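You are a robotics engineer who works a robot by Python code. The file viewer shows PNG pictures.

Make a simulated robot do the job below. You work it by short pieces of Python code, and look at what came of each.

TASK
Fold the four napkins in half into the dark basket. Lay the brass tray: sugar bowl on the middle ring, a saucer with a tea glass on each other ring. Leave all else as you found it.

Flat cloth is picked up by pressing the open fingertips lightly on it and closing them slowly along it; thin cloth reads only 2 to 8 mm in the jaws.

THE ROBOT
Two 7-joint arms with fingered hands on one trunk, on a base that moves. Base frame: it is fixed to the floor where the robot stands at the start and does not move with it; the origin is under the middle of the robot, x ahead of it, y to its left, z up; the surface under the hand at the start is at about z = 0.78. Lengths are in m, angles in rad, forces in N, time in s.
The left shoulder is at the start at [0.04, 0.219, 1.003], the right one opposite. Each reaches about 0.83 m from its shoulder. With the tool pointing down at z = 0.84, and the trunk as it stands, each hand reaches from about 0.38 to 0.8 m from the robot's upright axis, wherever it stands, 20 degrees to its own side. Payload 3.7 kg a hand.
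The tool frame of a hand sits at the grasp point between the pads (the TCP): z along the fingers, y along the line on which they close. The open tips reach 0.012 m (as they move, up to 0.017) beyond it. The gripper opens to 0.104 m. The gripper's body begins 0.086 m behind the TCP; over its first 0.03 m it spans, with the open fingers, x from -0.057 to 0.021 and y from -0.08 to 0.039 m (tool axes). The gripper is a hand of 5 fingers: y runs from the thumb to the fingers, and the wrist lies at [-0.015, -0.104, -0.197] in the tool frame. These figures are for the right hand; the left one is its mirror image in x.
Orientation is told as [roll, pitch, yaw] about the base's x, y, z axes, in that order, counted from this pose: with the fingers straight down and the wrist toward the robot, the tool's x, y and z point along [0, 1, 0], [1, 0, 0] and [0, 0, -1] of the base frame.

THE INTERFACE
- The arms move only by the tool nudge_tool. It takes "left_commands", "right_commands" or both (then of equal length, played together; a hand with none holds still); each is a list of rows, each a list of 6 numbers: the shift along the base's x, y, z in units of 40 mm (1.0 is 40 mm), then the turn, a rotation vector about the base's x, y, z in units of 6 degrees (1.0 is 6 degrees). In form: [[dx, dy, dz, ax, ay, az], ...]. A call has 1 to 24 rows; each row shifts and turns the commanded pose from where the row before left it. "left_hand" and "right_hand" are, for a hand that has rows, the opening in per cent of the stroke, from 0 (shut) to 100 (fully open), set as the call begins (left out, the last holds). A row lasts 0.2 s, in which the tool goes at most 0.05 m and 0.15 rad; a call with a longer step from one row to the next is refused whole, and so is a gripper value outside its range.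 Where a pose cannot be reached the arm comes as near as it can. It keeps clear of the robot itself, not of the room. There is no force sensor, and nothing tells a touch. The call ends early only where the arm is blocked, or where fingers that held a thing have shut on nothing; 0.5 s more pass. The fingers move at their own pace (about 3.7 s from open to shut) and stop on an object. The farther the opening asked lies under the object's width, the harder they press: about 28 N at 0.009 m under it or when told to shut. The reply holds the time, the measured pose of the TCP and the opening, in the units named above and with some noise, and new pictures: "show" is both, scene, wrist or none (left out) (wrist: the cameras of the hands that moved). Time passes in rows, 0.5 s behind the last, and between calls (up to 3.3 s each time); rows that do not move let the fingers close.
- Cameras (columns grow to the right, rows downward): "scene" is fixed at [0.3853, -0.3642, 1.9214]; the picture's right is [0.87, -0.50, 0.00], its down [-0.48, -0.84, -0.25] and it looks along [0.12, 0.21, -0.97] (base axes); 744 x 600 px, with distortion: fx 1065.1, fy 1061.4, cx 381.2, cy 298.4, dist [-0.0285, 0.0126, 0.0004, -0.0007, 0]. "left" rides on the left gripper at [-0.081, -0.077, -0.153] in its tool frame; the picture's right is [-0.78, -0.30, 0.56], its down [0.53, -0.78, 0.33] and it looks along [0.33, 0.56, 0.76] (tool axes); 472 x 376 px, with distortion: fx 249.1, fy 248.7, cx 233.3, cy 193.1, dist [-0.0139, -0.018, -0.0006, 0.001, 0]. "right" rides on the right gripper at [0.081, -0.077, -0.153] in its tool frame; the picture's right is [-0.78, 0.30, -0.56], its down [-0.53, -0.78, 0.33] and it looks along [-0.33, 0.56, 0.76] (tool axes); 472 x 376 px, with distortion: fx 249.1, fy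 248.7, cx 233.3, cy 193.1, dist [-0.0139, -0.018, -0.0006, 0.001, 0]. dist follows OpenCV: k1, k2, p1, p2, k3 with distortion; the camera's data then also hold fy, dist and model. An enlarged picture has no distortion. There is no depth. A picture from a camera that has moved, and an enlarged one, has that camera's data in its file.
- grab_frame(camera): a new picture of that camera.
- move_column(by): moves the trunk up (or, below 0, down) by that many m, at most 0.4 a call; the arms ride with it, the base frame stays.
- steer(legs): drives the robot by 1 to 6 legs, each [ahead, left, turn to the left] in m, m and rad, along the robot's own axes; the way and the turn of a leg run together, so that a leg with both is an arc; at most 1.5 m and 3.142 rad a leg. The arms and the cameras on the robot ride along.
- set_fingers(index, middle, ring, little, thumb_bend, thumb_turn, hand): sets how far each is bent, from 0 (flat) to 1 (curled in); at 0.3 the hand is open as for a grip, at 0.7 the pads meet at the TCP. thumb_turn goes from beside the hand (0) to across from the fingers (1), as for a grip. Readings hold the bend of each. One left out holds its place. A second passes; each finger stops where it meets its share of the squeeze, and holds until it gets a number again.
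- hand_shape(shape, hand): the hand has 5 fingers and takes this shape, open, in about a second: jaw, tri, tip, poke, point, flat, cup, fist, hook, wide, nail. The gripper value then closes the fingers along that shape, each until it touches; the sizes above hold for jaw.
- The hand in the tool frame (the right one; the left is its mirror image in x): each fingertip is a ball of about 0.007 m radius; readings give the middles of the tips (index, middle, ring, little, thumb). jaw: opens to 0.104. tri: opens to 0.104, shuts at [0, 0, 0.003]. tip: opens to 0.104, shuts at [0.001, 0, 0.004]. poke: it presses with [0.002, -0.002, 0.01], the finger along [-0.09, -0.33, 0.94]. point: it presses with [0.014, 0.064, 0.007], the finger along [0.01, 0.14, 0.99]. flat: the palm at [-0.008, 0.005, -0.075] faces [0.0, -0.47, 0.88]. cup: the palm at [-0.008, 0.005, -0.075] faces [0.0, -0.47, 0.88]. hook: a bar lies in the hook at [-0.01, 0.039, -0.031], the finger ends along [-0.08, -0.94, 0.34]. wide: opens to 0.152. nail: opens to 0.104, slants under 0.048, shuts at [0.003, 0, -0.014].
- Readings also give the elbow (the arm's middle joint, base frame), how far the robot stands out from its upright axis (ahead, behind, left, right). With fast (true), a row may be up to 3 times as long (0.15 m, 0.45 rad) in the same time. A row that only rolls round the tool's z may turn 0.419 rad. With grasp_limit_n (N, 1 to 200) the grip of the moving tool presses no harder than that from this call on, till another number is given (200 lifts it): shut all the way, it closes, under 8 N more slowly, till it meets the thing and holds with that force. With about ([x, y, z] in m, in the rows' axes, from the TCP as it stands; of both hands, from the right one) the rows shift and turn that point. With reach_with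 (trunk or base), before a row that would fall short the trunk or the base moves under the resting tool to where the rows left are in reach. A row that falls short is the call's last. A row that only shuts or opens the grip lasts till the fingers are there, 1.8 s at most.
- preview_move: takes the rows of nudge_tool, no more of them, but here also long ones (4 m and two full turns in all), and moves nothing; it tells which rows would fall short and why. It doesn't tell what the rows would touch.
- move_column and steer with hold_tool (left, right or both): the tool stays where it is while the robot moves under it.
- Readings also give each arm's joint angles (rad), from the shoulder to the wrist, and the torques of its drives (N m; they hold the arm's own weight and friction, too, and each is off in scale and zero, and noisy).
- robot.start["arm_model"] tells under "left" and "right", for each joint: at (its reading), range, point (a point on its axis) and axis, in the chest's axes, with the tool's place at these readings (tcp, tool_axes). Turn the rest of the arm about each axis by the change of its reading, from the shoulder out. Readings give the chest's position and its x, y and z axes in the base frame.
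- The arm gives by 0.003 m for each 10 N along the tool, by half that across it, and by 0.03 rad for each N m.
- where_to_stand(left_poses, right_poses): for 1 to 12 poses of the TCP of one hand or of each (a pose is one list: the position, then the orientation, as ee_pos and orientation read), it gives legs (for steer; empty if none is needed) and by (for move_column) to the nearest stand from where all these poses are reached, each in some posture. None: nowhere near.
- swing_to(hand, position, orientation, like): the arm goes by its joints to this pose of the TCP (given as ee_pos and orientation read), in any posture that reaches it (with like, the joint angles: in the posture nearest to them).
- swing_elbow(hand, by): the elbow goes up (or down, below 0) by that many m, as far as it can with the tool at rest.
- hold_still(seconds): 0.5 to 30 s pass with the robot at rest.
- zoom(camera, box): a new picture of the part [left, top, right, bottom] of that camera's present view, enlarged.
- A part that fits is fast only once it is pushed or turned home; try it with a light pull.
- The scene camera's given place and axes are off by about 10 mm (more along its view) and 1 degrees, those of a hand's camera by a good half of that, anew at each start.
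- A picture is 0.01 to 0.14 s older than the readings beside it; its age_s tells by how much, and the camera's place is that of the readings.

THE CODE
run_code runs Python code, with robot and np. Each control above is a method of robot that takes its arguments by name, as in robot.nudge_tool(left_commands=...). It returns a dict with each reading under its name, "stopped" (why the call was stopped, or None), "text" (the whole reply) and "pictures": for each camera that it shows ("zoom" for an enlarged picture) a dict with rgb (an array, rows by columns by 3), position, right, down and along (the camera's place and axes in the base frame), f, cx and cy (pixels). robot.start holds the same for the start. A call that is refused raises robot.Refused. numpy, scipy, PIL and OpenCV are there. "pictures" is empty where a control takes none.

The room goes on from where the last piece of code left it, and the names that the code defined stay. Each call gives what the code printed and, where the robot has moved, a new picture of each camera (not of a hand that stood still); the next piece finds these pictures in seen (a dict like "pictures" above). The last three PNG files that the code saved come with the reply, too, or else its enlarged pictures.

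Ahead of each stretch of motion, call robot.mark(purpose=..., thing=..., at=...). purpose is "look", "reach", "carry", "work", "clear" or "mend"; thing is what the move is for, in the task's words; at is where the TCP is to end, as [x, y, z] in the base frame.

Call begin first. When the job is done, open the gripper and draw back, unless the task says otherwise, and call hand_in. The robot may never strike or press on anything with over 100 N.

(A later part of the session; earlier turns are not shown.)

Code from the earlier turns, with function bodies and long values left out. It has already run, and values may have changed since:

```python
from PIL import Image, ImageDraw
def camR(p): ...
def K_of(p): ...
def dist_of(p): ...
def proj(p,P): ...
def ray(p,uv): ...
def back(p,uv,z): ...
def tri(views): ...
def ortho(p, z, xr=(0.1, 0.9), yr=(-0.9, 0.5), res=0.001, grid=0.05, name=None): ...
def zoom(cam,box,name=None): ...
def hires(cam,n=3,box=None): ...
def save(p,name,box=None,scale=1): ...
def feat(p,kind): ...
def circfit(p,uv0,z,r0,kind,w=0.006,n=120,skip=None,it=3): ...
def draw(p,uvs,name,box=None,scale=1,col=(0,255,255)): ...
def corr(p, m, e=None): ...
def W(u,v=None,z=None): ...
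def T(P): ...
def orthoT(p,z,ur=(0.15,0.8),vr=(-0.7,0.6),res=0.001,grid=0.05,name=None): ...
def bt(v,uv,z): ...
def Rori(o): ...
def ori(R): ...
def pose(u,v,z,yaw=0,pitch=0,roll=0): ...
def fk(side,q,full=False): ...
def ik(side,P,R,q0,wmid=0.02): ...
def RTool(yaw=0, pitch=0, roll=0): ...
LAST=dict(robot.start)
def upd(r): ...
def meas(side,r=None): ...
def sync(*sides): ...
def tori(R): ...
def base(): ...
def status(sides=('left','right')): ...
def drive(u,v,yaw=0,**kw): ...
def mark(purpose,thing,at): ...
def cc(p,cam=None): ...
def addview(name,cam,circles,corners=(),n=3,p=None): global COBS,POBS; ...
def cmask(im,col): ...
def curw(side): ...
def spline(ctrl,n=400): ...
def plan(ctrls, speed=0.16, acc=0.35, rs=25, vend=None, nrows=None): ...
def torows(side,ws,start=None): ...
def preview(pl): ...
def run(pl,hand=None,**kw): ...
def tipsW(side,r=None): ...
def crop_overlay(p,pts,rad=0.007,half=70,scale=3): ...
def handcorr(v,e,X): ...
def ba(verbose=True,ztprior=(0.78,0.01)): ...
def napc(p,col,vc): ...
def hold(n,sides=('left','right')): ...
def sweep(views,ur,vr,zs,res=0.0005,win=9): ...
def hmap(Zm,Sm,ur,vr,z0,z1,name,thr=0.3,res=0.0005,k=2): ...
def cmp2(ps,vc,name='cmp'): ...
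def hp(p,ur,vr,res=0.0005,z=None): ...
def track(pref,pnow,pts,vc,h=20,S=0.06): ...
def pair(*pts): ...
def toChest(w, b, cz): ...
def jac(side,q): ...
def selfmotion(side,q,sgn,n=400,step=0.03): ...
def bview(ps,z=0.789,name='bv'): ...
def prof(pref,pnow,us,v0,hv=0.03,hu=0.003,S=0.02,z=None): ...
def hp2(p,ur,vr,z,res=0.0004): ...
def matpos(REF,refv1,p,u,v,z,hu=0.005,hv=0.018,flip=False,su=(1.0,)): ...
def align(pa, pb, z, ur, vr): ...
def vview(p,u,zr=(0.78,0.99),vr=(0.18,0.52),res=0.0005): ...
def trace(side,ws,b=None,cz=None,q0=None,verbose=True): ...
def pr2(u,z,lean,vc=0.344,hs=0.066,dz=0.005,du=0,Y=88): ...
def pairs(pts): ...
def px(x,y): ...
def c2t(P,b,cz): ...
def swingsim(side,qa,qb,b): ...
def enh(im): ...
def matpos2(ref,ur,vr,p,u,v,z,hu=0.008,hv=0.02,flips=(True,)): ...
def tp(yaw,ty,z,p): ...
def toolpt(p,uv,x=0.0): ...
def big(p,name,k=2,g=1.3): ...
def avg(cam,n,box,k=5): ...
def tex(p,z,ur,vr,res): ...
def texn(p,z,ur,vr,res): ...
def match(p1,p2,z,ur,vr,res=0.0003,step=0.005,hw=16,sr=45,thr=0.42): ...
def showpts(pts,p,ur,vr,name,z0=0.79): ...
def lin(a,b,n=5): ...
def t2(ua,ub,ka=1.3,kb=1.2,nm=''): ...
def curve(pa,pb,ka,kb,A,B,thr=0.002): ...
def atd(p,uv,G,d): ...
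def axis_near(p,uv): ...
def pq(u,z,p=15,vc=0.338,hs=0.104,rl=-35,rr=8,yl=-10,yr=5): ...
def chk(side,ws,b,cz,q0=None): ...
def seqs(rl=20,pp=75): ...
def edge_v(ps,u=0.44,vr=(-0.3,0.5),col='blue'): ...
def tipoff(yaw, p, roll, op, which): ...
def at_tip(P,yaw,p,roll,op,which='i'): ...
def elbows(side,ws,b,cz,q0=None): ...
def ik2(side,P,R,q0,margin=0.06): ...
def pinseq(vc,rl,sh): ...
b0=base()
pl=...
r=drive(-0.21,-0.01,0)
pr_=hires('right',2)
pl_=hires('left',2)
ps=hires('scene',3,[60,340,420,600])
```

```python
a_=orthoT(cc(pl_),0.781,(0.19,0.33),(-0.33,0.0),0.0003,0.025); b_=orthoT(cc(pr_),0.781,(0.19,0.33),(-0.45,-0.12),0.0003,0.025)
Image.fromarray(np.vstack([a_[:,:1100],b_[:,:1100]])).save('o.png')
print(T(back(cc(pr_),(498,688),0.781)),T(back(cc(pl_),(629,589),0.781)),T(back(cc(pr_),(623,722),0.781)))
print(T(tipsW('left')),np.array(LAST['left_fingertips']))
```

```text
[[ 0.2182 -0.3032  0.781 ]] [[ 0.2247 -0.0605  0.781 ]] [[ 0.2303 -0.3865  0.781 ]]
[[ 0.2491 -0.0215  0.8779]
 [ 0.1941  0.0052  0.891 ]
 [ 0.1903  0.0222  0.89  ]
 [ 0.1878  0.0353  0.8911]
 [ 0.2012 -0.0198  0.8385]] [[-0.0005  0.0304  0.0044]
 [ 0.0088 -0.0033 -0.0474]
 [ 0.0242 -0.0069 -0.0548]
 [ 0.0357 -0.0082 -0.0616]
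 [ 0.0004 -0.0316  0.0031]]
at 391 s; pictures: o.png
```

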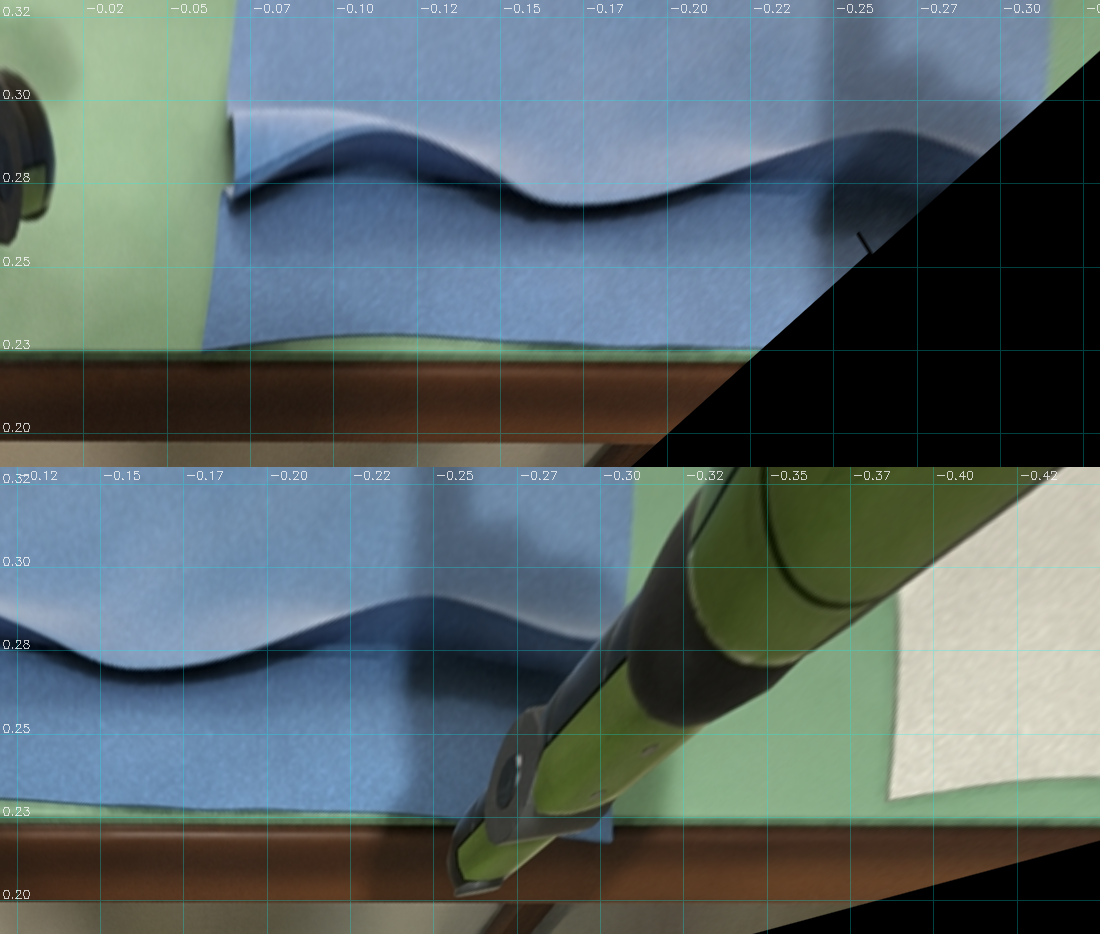

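```python
PL,PR=(0,45,-25),(0,45,5)
wl=at_tip((0.248,-0.074,0.795),*PL,45); wr=at_tip((0.254,-0.289,0.795),*PR,45)
mark('reach','blue napkin',wr)
up=lambda w,du,dz:(w[0]+du,w[1],w[2]+dz)+tuple(w[3:])
pl=plan({'left':[up(wl,-0.004,0.06),up(wl,-0.003,0.02),wl],'right':[up(wr,-0.004,0.06),up(wr,-0.003,0.02),wr]},speed=0.06,vend=(0.03,0.01))
r=preview(pl)
if 'every row' in r['text']:
    run(pl,hand={'right':45}); status()
    for s in ('left','right'): print(T(tipsW(s)).round(4).tolist())
    pr_=hires('right',3,[100,130,330,330]); save(pr_,'r'); pl_=hires('left',3,[140,130,370,330]); save(pl_,'l')
```

```text
preview rows 11 : every row is in reach
left fingertips at the last pose, as now bent (base frame): [[0.222, -0.133, 0.795], [0.177, -0.091, 0.801], [0.178, -0.073, 0.799], [0.18, -0.06, 0.799], [0.179, -0.122, 0.752]]
right fingertips at the last pose, as now bent (base frame): [[0.191, -0.347, 0.817], [0.112, -0.341, 0.806], [0.1, -0.355, 0.808], [0.094, -0.366, 0.811], [0.11, -0.327, 0.733]]
t 394.0 stopped None base [-0.2127 -0.0024 -0.1177] chest z 1.1187
  left [ 0.223  -0.0716  0.7752] ypr [  0.2  44.9 -25.1] open 0.0455 meas-cmd mm [-0.5  0.6 -0.9] 
     q [1.086, 0.248, -2.149, 1.84, -0.639, -1.532, 2.332] tau [12.38, -1.73, 4.27, 3.02, -0.9, -0.67, 0.0] elbow [0.1  0.27 0.96]
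  right [ 0.229  -0.289   0.7762] ypr [ 0.3 44.9  4.8] open 0.046 meas-cmd mm [-0.3  0.3 -0.1] 
     q [1.051, 1.199, -2.1, 2.058, -0.988, -1.171, 2.349] tau [9.83, 2.88, 3.94, 3.45, -0.92, -0.62, 0.1] elbow [-0.07 -0.52  1.05]
[[0.2472, -0.0738, 0.794], [0.1929, -0.0436, 0.8006], [0.1902, -0.0265, 0.7982], [0.1883, -0.0132, 0.7982], [0.2028, -0.0726, 0.7508]]
[[0.2529, -0.2886, 0.7948], [0.1942, -0.3023, 0.8065], [0.1865, -0.3183, 0.8083], [0.1821, -0.3307, 0.8122], [0.2094, -0.2892, 0.7525]]
at 394 s; pictures: scene, right, left, r.png, l.png
```

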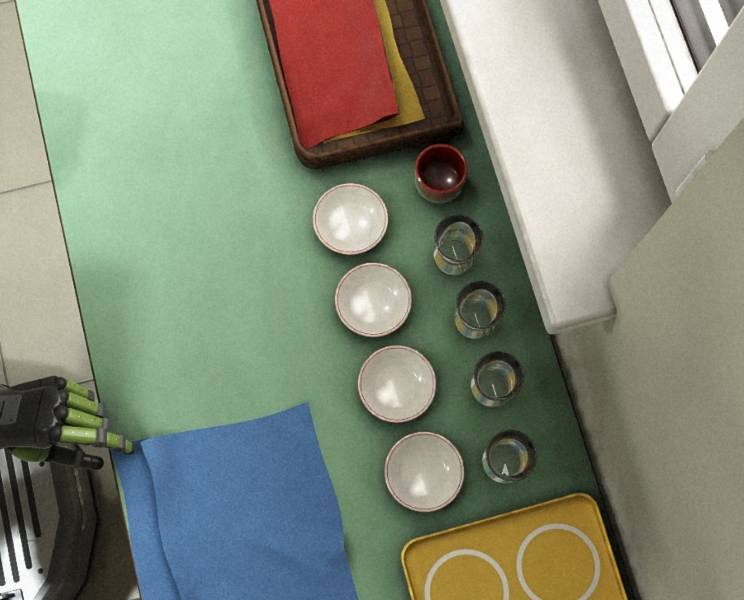

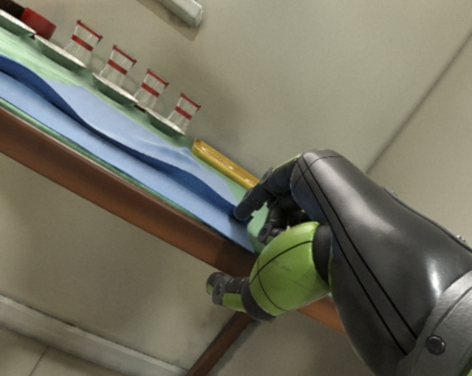

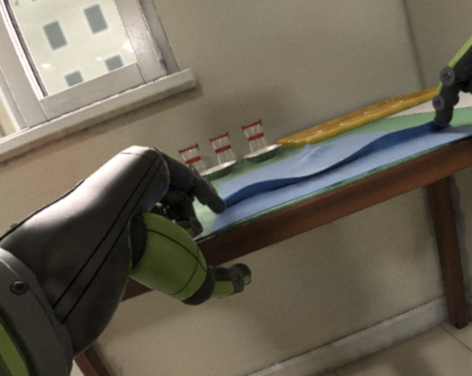

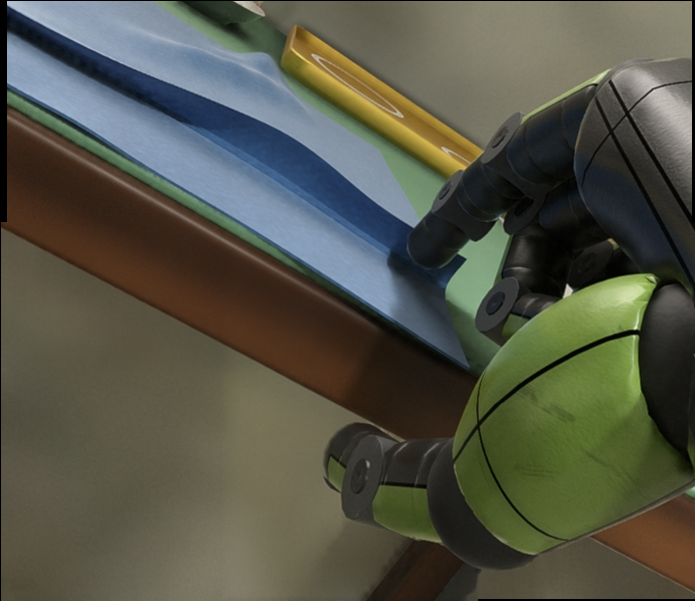

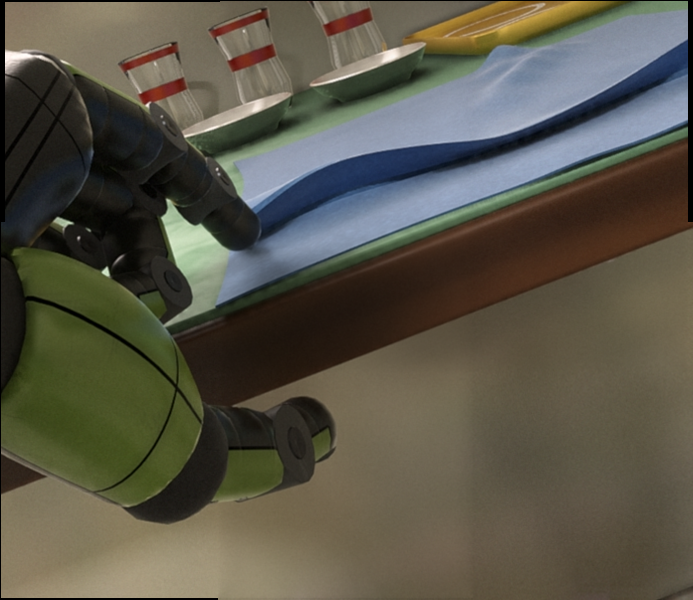

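```python
mark('work','blue napkin',at_tip((0.231,-0.289,0.787),*PR,45))
t0={s:np.array(LAST[s+'_joint torques']) for s in('left','right')}
wl=at_tip((0.248,-0.074,0.787),*PL,45); wr=at_tip((0.254,-0.289,0.7865),*PR,45)
run(plan({'left':[wl],'right':[wr]},speed=0.03,nrows=2)); status()
for s in ('left','right'): print(T(tipsW(s))[0].round(4),(np.array(LAST[s+'_joint torques'])-t0[s]).round(2),LAST[s+'_bend'])
```

```text
t 394.8 stopped None base [-0.2127 -0.0023 -0.1177] chest z 1.1203
  left [ 0.2232 -0.0717  0.7683] ypr [  0.3  45.1 -25.2] open 0.0464 meas-cmd mm [-0.4  0.5  0.2] 
     q [1.079, 0.236, -2.168, 1.808, -0.646, -1.532, 2.358] tau [11.58, -1.68, 3.35, 2.6, -0.59, -0.42, -0.01] elbow [0.1  0.27 0.96]
  right [ 0.2287 -0.2886  0.7685] ypr [ 0.3 45.   4.8] open 0.0469 meas-cmd mm [-0.5  0.8  0.7] 
     q [1.03, 1.176, -2.101, 2.026, -1.004, -1.183, 2.37] tau [9.65, 3.49, 3.39, 3.08, -0.43, -0.45, 0.09] elbow [-0.06 -0.51  1.04]
[ 0.2473 -0.0739  0.7872] [-0.8   0.05 -0.92 -0.42  0.31  0.25 -0.01] [0.51, 0.93, 0.95, 0.96, 0.52, 1.0]
[ 0.2532 -0.2879  0.7876] [-0.18  0.61 -0.55 -0.37  0.49  0.17 -0.01] [0.51, 0.93, 0.95, 0.96, 0.52, 1.0]
at 395 s; pictures: scene, right, left
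```

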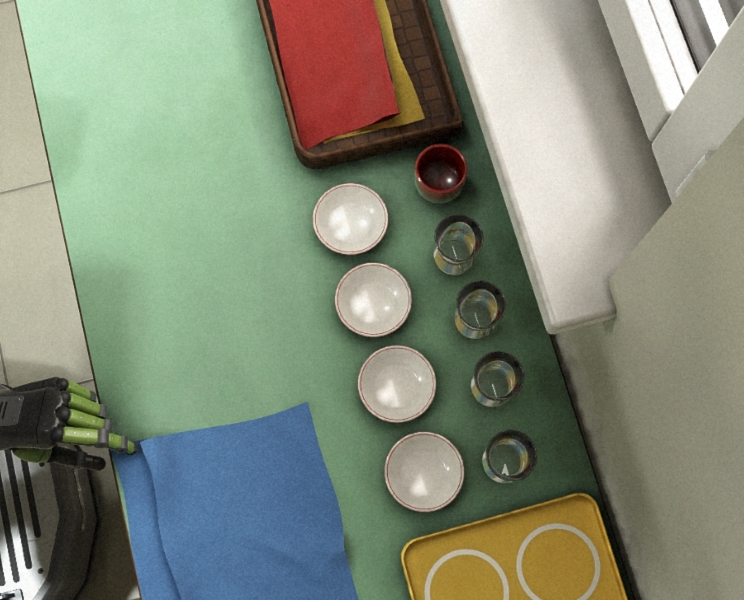

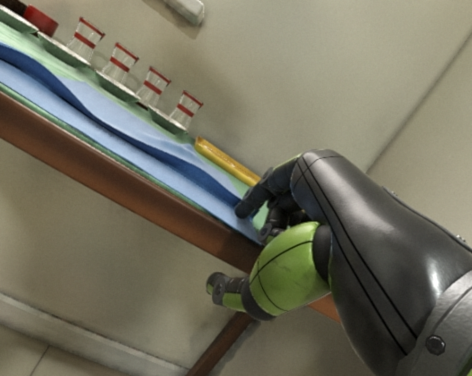

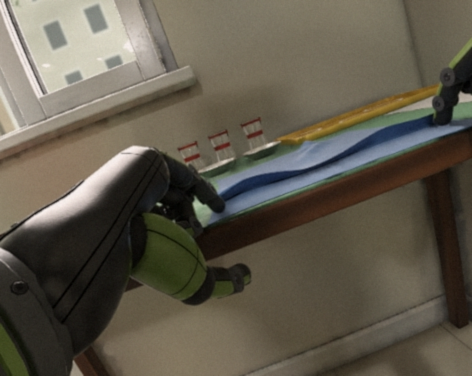

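```python
fs=(0.03,0.15,0.35,0.55,0.75,0.92,1.0)
pl={'left':np.array([at_tip((0.248-0.018*f,-0.074,0.7858),*PL,45) for f in fs]),'right':np.array([at_tip((0.254-0.024*f,-0.289,0.7852),*PR,45) for f in fs])}
run(pl); status()
for s in ('left','right'): print(T(tipsW(s))[0].round(4),(np.array(LAST[s+'_joint torques'])-t0[s]).round(2),LAST[s+'_bend'])
pr_=hires('right',3,[100,130,330,330]); save(pr_,'r'); pl_=hires('left',3,[140,130,370,330]); save(pl_,'l')
ps=hires('scene',4,[60,380,260,600]); im=orthoT(cc(ps),0.781,(0.18,0.34),(-0.25,0.0),0.0003,0.025,'o')
```

```text
t 396.7 stopped None base [-0.2126 -0.0024 -0.1177] chest z 1.1203
  left [ 0.2059 -0.0709  0.7672] ypr [  0.3  45.1 -25.2] open 0.048 meas-cmd mm [0.4 1.2 0.3] 
     q [1.049, 0.237, -2.173, 1.843, -0.672, -1.576, 2.33] tau [9.37, -1.58, 2.12, 3.54, -0.2, -0.16, -0.06] elbow [0.09 0.27 0.96]
  right [ 0.2058 -0.2887  0.768 ] ypr [ 0.1 45.2  4.9] open 0.048 meas-cmd mm [0.5 0.7 1.5] 
     q [0.984, 1.204, -2.112, 2.07, -1.051, -1.232, 2.363] tau [6.45, 3.42, 1.25, 4.04, -0.35, 0.06, 0.07] elbow [-0.07 -0.52  1.04]
[ 0.231  -0.0721  0.787 ] [-3.01  0.15 -2.15  0.52  0.7   0.51 -0.06] [0.5, 0.93, 0.95, 0.96, 0.52, 1.0]
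[ 0.2312 -0.2885  0.7876] [-3.38  0.54 -2.69  0.59  0.57  0.68 -0.03] [0.51, 0.93, 0.95, 0.96, 0.52, 1.0]
at 397 s; pictures: scene, right, left, r.png, l.png, o.png
```

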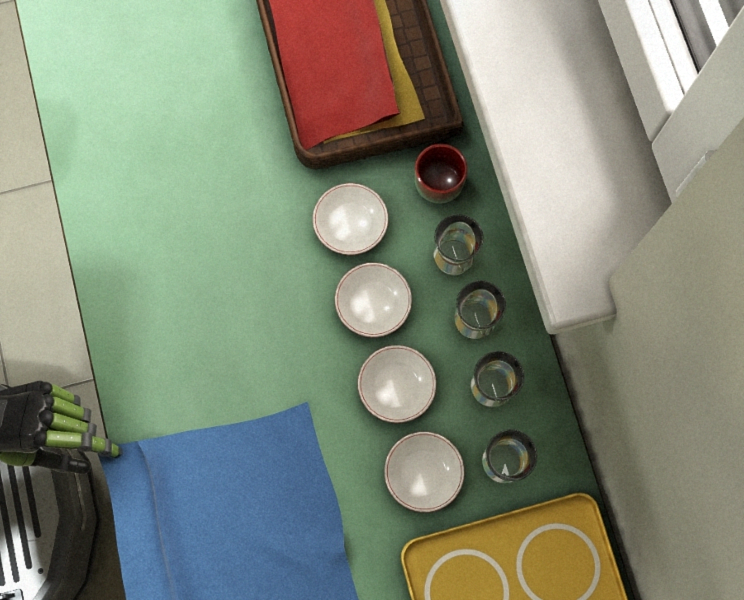

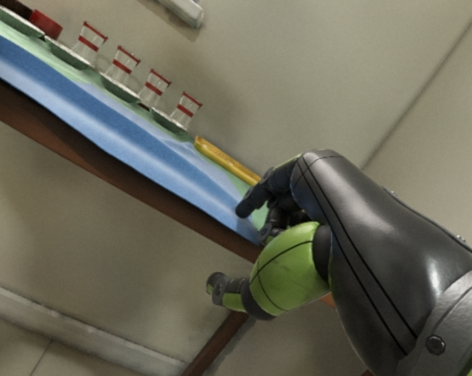

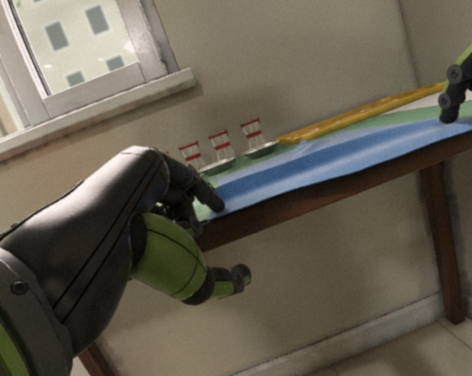

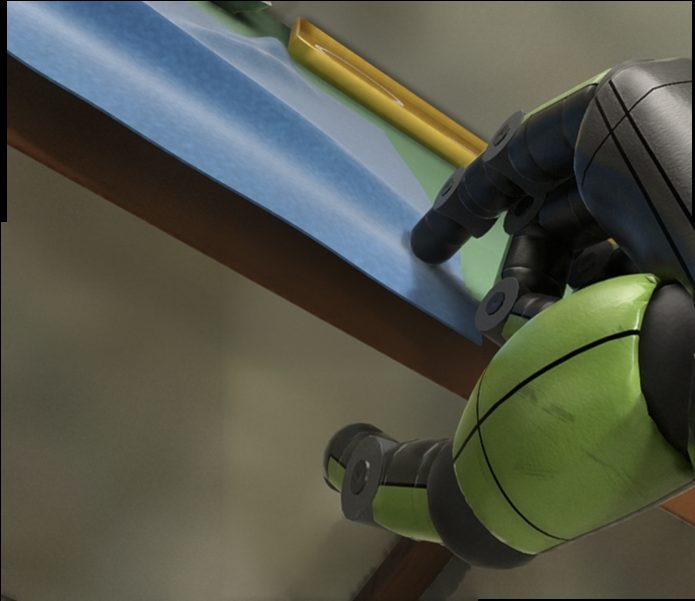

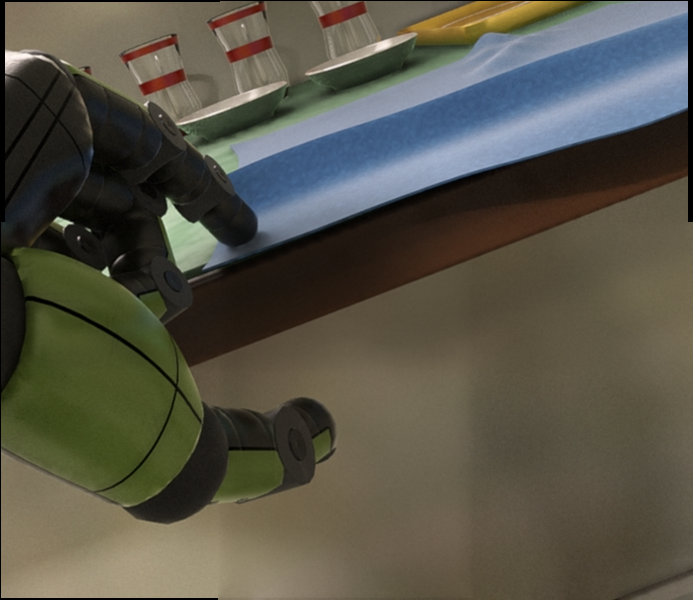

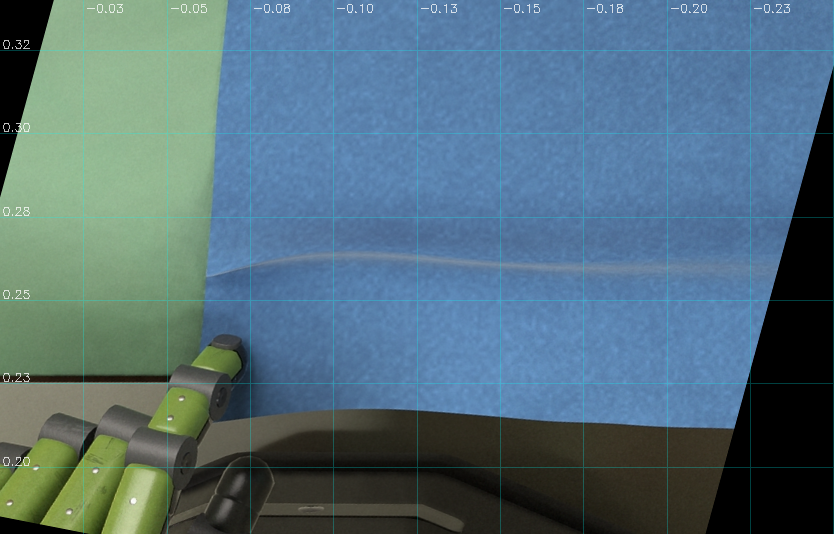

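```python
pts=[(0.231,0.792),(0.238,0.7945),(0.246,0.793),(0.247,0.7865),(0.2465,0.7858),(0.243,0.7858),(0.239,0.7858),(0.235,0.7858),(0.2315,0.7858),(0.230,0.7858)]
pl={'left':np.array([at_tip((u,-0.074,z),*PL,45) for u,z in pts])}
run(pl); status(['left'])
for s in ('left',): print(T(tipsW(s))[0].round(4),(np.array(LAST[s+'_joint torques'])-t0[s]).round(2),LAST[s+'_bend'])
pr_=hires('right',2); save(pr_,'r'); pl_=hires('left',2); save(pl_,'l')
ps=hires('scene',4,[60,380,260,600]); im=orthoT(cc(ps),0.781,(0.18,0.34),(-0.25,0.0),0.0003,0.025,'o')
```

```text
t 399.1 stopped None base [-0.2126 -0.0024 -0.1177] chest z 1.1194
  left [ 0.2063 -0.0711  0.7671] ypr [  0.3  45.1 -25.2] open 0.0486 meas-cmd mm [0.7 1.1 0.2] 
     q [1.049, 0.237, -2.169, 1.845, -0.67, -1.576, 2.327] tau [9.83, -2.62, 2.76, 3.46, -0.43, -0.07, -0.04] elbow [0.09 0.27 0.96]
[ 0.2306 -0.0723  0.7868] [-2.55 -0.89 -1.51  0.44  0.47  0.6  -0.04] [0.5, 0.93, 0.95, 0.96, 0.52, 1.0]
at 399 s; pictures: scene, r.png, l.png, o.png
```

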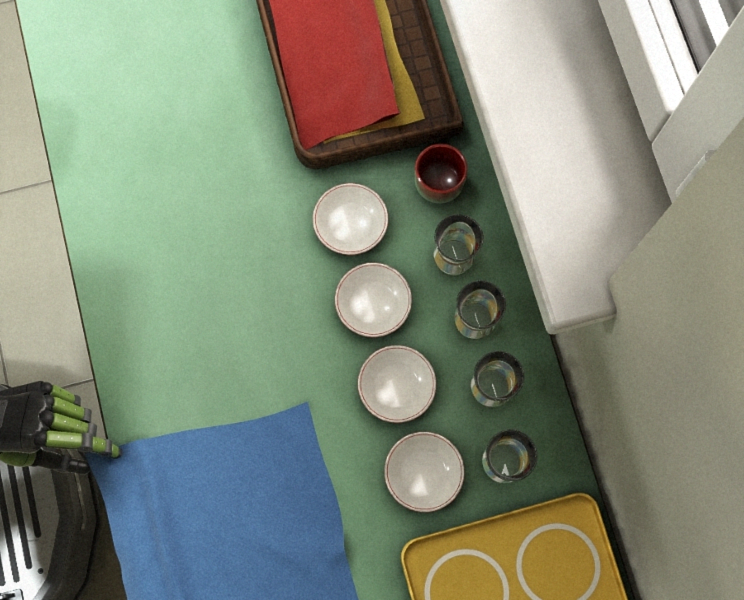

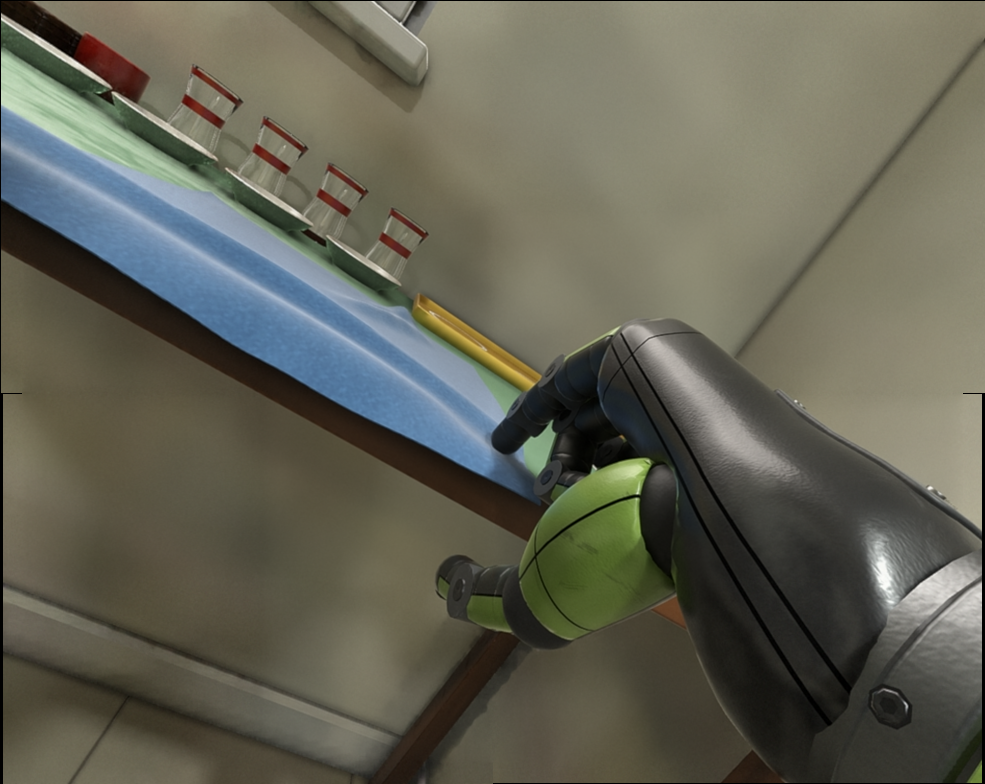

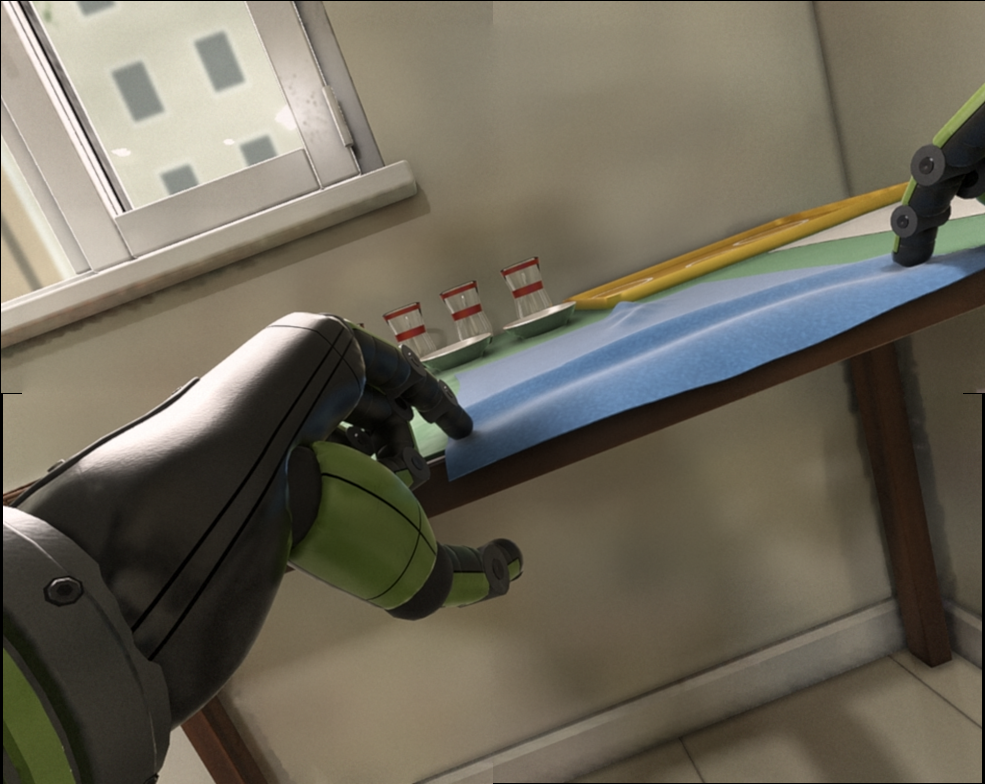

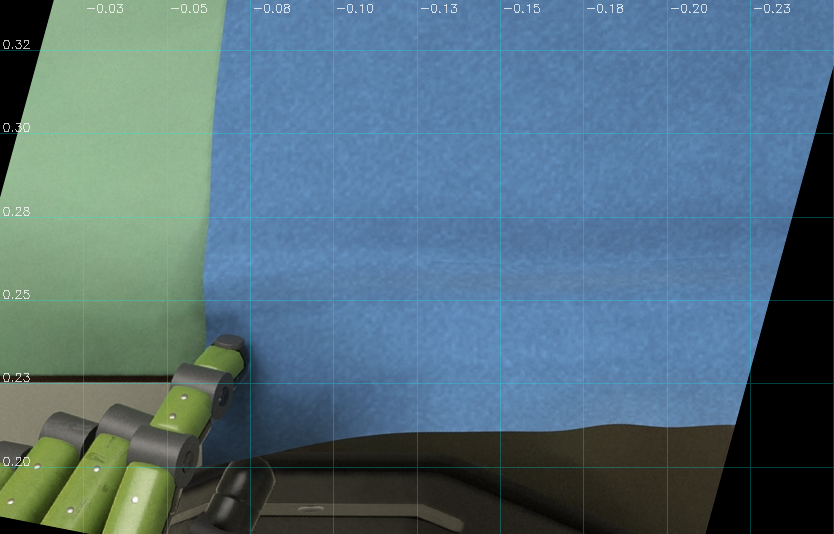

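```python
cs=cc(ps); uvs=proj(cs,W(0.1995,-0.061,0.781))[0]
X,res=tri([(cc(pl_),(449,480)),(cs,uvs)]); print('left corner',T(X),res)
cr=cc(pr_); o=T(np.array(cr['position'])); d=T(ray(cr,(541,503))[0]+np.array(cr['position']))-o
for v in (-0.296,-0.300,-0.304): print(v,(o+d*(v-o[1])/d[1]).round(4))
z1=zoom('right',[220,200,310,272],'z'); z2=zoom('left',[412,90,472,150],'z2')
print(T(tipsW('right')).round(4))
```

```text
left corner [ 0.1981 -0.0616  0.7744] [np.float64(0.001704760231517564), np.float64(0.0017047602315175888)]
-0.296 [ 0.1834 -0.296   0.7843]
-0.3 [ 0.191  -0.3     0.7819]
-0.304 [ 0.1985 -0.304   0.7795]
[[ 0.2297 -0.2882  0.7869]
 [ 0.1713 -0.3015  0.7985]
 [ 0.1636 -0.3175  0.8003]
 [ 0.1591 -0.3299  0.8042]
 [ 0.187  -0.2885  0.7446]]
at 399 s; pictures: z.png, z2.png
```

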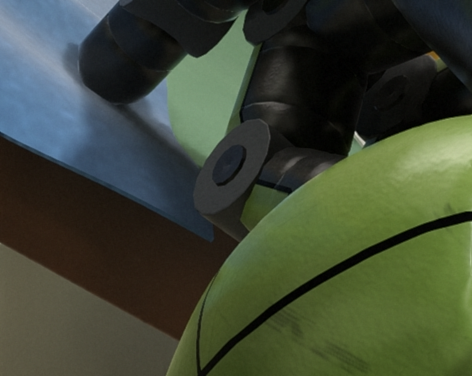

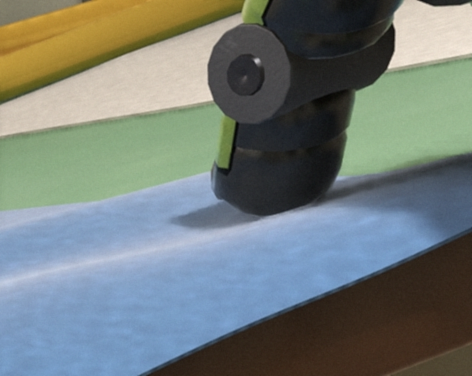

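```python
def pinchpose(P,yaw,p,roll): return tuple(np.r_[np.array(P)-RTool(yaw,p,roll)@np.array([0,0,0.004]),yaw,p,roll])
gl=pinchpose((0.2105,-0.0735,0.7795),0,62,-25); gr=pinchpose((0.2105,-0.292,0.780),0,62,5)
mark('reach','blue napkin',gr)
pl=plan({'left':[up(curw('left'),0,0.010),gl],'right':[up(curw('right'),0,0.010),gr]},speed=0.04,rs=20)
r=preview(pl)
if 'every row' in r['text']:
    run(pl); status()
    for s in ('left','right'): print(T(tipsW(s))[[0,4]].round(4).tolist())
    pr_=hires('right',3,[100,130,330,330]); save(pr_,'r'); pl_=hires('left',3,[140,130,370,330]); save(pl_,'l')
```

```text
preview rows 6 : every row is in reach
left fingertips at the last pose, as now bent (base frame): [[0.2, -0.127, 0.808], [0.155, -0.085, 0.796], [0.158, -0.067, 0.793], [0.159, -0.054, 0.793], [0.171, -0.119, 0.752]]
right fingertips at the last pose, as now bent (base frame): [[0.144, -0.339, 0.806], [0.083, -0.337, 0.8], [0.072, -0.351, 0.8], [0.064, -0.362, 0.802], [0.116, -0.332, 0.753]]
t 401.4 stopped None base [-0.2126 -0.0024 -0.1177] chest z 1.1198
  left [ 0.2068 -0.0709  0.7813] ypr [ -0.3  61.9 -24.7] open 0.0449 meas-cmd mm [-0.5  0.9  0.1] 
     q [0.916, 0.241, -2.138, 1.698, -1.03, -1.621, 2.26] tau [11.48, -1.89, 3.4, 3.32, -0.88, -0.69, 0.07] elbow [0.07 0.27 0.92]
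  right [ 0.2073 -0.293   0.781 ] ypr [-0.1 62.   5. ] open 0.0449 meas-cmd mm [ 0.3 -0.7 -0.9] 
     q [0.864, 1.107, -2.101, 1.904, -1.309, -1.51, 2.478] tau [9.42, 3.77, 3.24, 3.69, -0.79, -0.6, 0.11] elbow [-0.06 -0.5   1.01]
[[0.2244, -0.0724, 0.8059], [0.1946, -0.0718, 0.752]]
[[0.2244, -0.2928, 0.8053], [0.1956, -0.2931, 0.7526]]
at 401 s; pictures: scene, right, left, r.png, l.png
```

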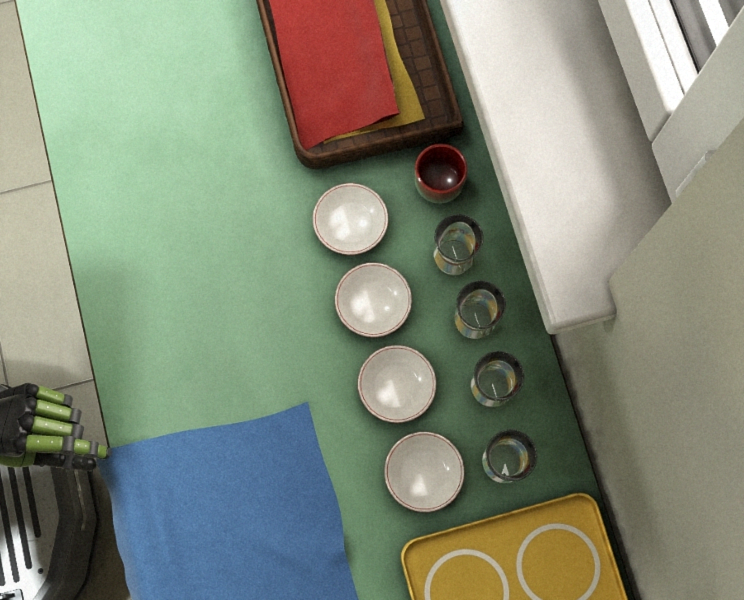

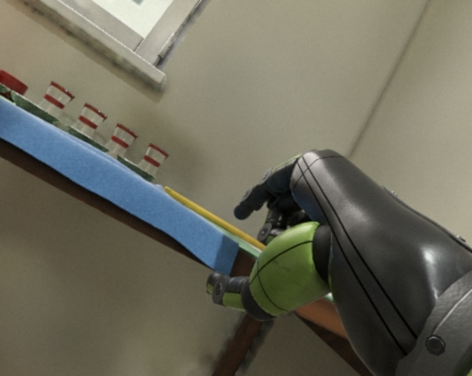

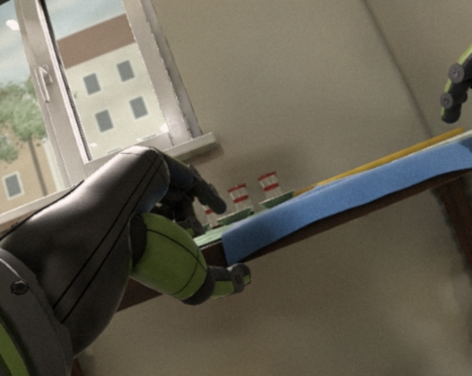

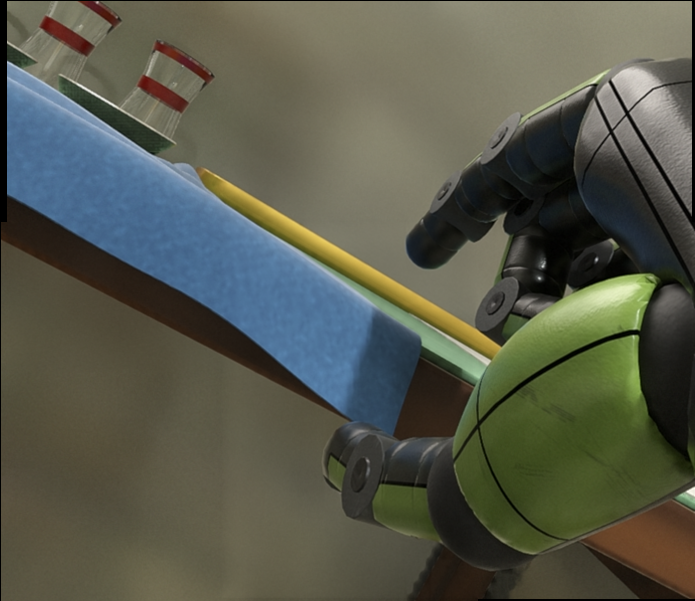

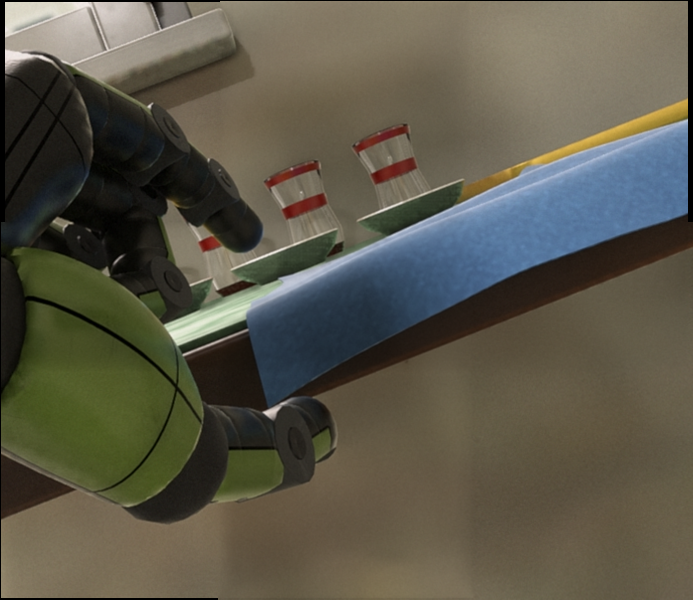

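```python
def atv(p,uv,v):
    c_=cc(p); o=T(np.array(c_['position'])); d=T(ray(c_,uv)[0]+np.array(c_['position']))-o
    return (o+d*(v-o[1])/d[1]).round(4)
def atu(p,uv,u):
    c_=cc(p); o=T(np.array(c_['position'])); d=T(ray(c_,uv)[0]+np.array(c_['position']))-o
    return (o+d*(u-o[0])/d[0]).round(4)
for u in (0.205,0.21,0.215,0.22,0.225): print(u,'L corner',atu(pl_,(269,409),u),'L bend',atu(pl_,(248,313),u),'R corner',atu(pr_,(392,441),u),'R bend',atu(pr_,(421,338),u))
ps=hires('scene',4,[60,380,260,600]); im=orthoT(cc(ps),0.76,(0.18,0.34),(-0.25,0.0),0.0003,0.025,'o')
print(T(np.array(cc(ps)['position'])))
z2=zoom('left',[392,120,472,200],'z2')
```

```text
0.205 L corner [ 0.205  -0.0645  0.7564] L bend [ 0.205  -0.0682  0.7814] R corner [ 0.205  -0.3028  0.7561] R bend [ 0.205  -0.2959  0.7818]
0.21 L corner [ 0.21   -0.0641  0.7555] L bend [ 0.21   -0.0678  0.7811] R corner [ 0.21   -0.305   0.7551] R bend [ 0.21   -0.298   0.7815]
0.215 L corner [ 0.215  -0.0636  0.7546] L bend [ 0.215  -0.0674  0.7809] R corner [ 0.215  -0.3073  0.7541] R bend [ 0.215  -0.3     0.7812]
0.22 L corner [ 0.22   -0.0631  0.7537] L bend [ 0.22   -0.0671  0.7806] R corner [ 0.22   -0.3095  0.7531] R bend [ 0.22   -0.3021  0.7809]
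0.225 L corner [ 0.225  -0.0626  0.7528] L bend [ 0.225  -0.0667  0.7804] R corner [ 0.225  -0.3118  0.7521] R bend [ 0.225  -0.3042  0.7807]
[ 0.4656 -0.2543  1.9212]
at 401 s; pictures: o.png, z2.png
```

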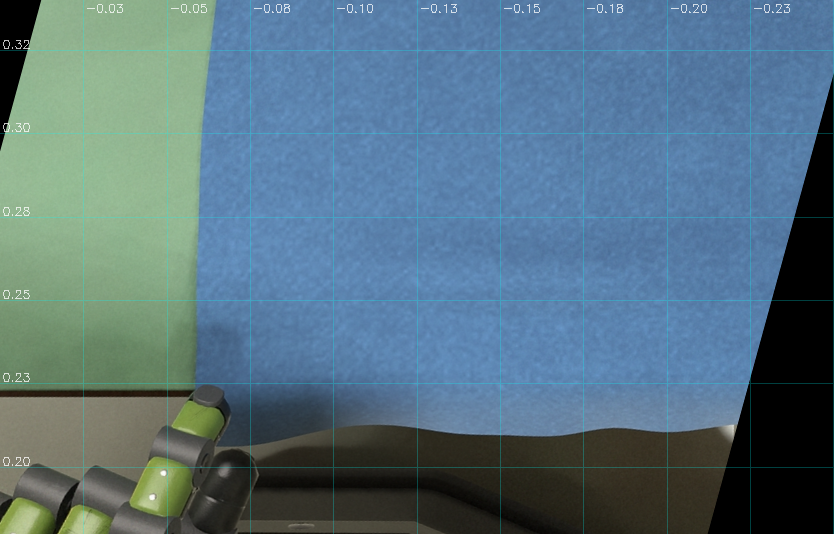

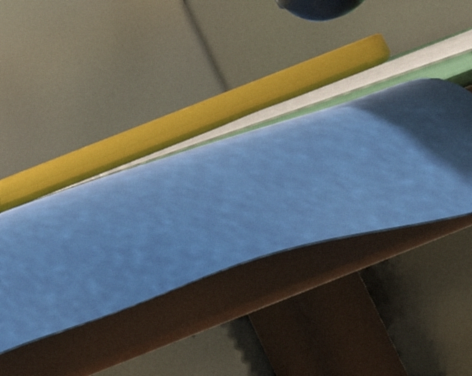

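```python
PL,PR=(0,62,-25),(0,62,5)
path=[(0.195,0.7425),(0.205,0.7425),(0.216,0.7435)]
pl=plan({'left':[at_tip((u,-0.077,z),*PL,45,'t') for u,z in path],'right':[at_tip((u,-0.291,z+0.0005),*PR,45,'t') for u,z in path]},speed=0.035)
r=preview(pl)
if 'every row' in r['text']:
    run(pl); status()
    for s in ('left','right'): print(T(tipsW(s))[[0,4]].round(4).tolist())
    pr_=hires('right',3,[100,130,330,330]); save(pr_,'r'); pl_=hires('left',3,[140,130,370,330]); save(pl_,'l')
```

```text
preview rows 5 : every row is in reach
left fingertips at the last pose, as now bent (base frame): [[0.218, -0.136, 0.797], [0.174, -0.094, 0.787], [0.176, -0.076, 0.784], [0.178, -0.063, 0.784], [0.19, -0.128, 0.743]]
right fingertips at the last pose, as now bent (base frame): [[0.164, -0.343, 0.797], [0.103, -0.341, 0.79], [0.092, -0.355, 0.791], [0.084, -0.366, 0.792], [0.136, -0.336, 0.744]]
t 402.9 stopped None base [-0.2127 -0.0024 -0.1177] chest z 1.1193
  left [ 0.2279 -0.0744  0.7716] ypr [ -0.3  61.9 -24.7] open 0.0449 meas-cmd mm [ 0.1  1.2 -0.4] 
     q [0.915, 0.229, -2.114, 1.616, -1.021, -1.564, 2.311] tau [11.74, -1.45, 3.61, 3.51, -0.9, -0.74, -0.01] elbow [0.07 0.27 0.92]
  right [ 0.2282 -0.2913  0.772 ] ypr [-0.1 61.9  5. ] open 0.0449 meas-cmd mm [ 0.7 -0.  -0.6] 
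     q [0.892, 1.058, -2.105, 1.836, -1.271, -1.491, 2.506] tau [10.01, 3.85, 3.12, 3.82, -0.67, -0.71, 0.04] elbow [-0.05 -0.49  1.  ]
[[0.2455, -0.0759, 0.7962], [0.2156, -0.0753, 0.7423]]
[[0.2454, -0.2911, 0.7963], [0.2164, -0.2913, 0.7436]]
at 403 s; pictures: scene, right, left, r.png, l.png
```

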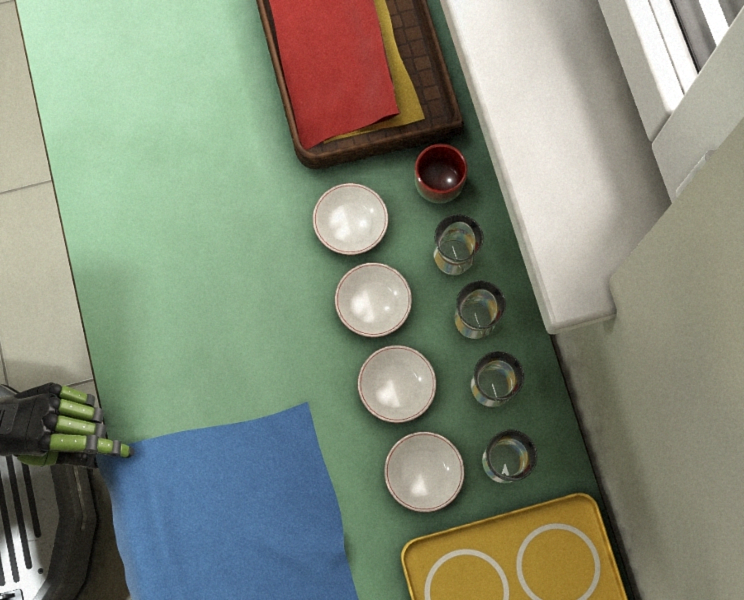

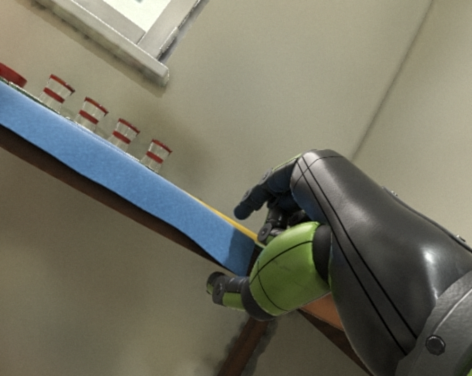

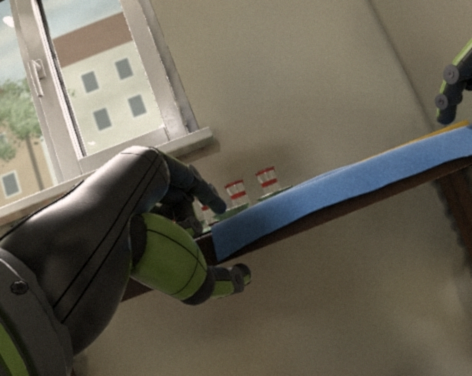

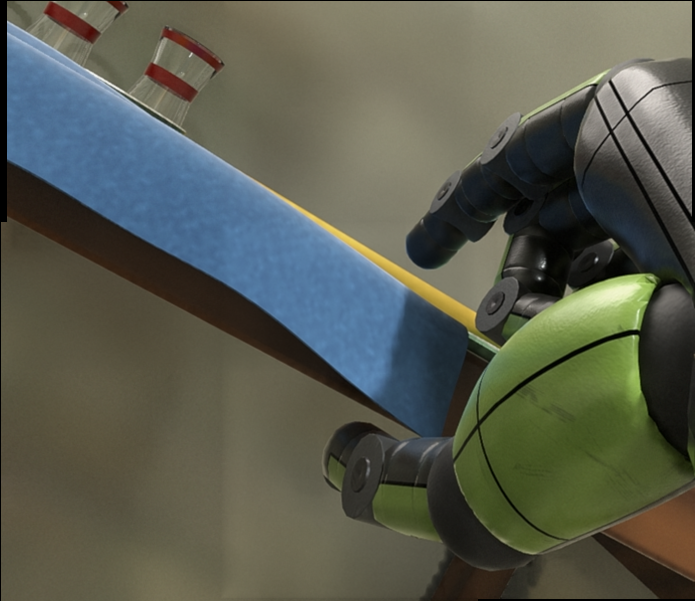

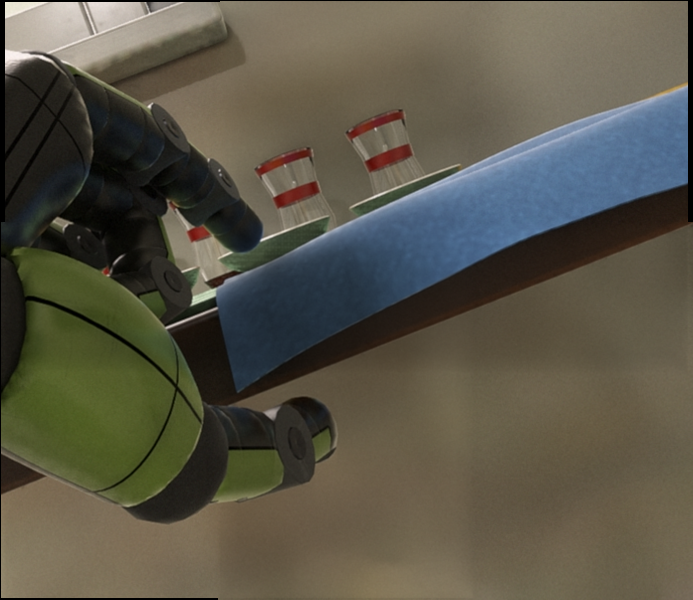

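```python
print(atu(pl_,(238,391),0.206),atu(pr_,(434,446),0.206))
tc=[(0.227,0.7745),(0.224,0.7775),(0.220,0.7805),(0.2155,0.783),(0.212,0.785),(0.2105,0.786)]
l0_,r0_=curw('left'),curw('right')
pl={'left':np.array([(u,l0_[1]-0.001,z,*PL) for u,z in tc]),'right':np.array([(u,r0_[1],z+0.0003,*PR) for u,z in tc])}
run(pl,hand=20,grasp_limit_n=12); status()
for s in ('left','right'): print(T(tipsW(s))[[0,4]].round(4).tolist())
pr_=hires('right',3,[100,130,330,330]); save(pr_,'r'); pl_=hires('left',3,[140,130,370,330]); save(pl_,'l')
ps=hires('scene',4,[60,380,260,600]); im=orthoT(cc(ps),0.778,(0.18,0.34),(-0.25,0.0),0.0003,0.025,'o')
```

```text
[ 0.206  -0.0648  0.7567] [ 0.206  -0.3019  0.7544]
t 404.5 stopped None base [-0.2126 -0.0024 -0.1177] chest z 1.1194
  left [ 0.2101 -0.0763  0.7858] ypr [ -0.3  61.9 -24.7] open 0.022 meas-cmd mm [-0.4  0.3 -0.2] 
     q [0.922, 0.234, -2.124, 1.7, -1.018, -1.611, 2.25] tau [11.86, -1.2, 4.08, 3.94, -0.9, -0.72, -0.03] elbow [0.07 0.27 0.92]
  right [ 0.2112 -0.2921  0.7854] ypr [-0.1 62.   5. ] open 0.0211 meas-cmd mm [ 0.7 -0.8 -0.9] 
     q [0.888, 1.11, -2.11, 1.916, -1.299, -1.503, 2.471] tau [9.72, 4.11, 3.07, 3.48, -0.8, -0.61, 0.11] elbow [-0.06 -0.5   1.01]
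[[0.2205, -0.0784, 0.7986], [0.2031, -0.0765, 0.7697]]
[[0.2228, -0.2908, 0.7995], [0.2056, -0.2919, 0.7681]]
at 404 s; pictures: scene, right, left, r.png, l.png, o.png
```

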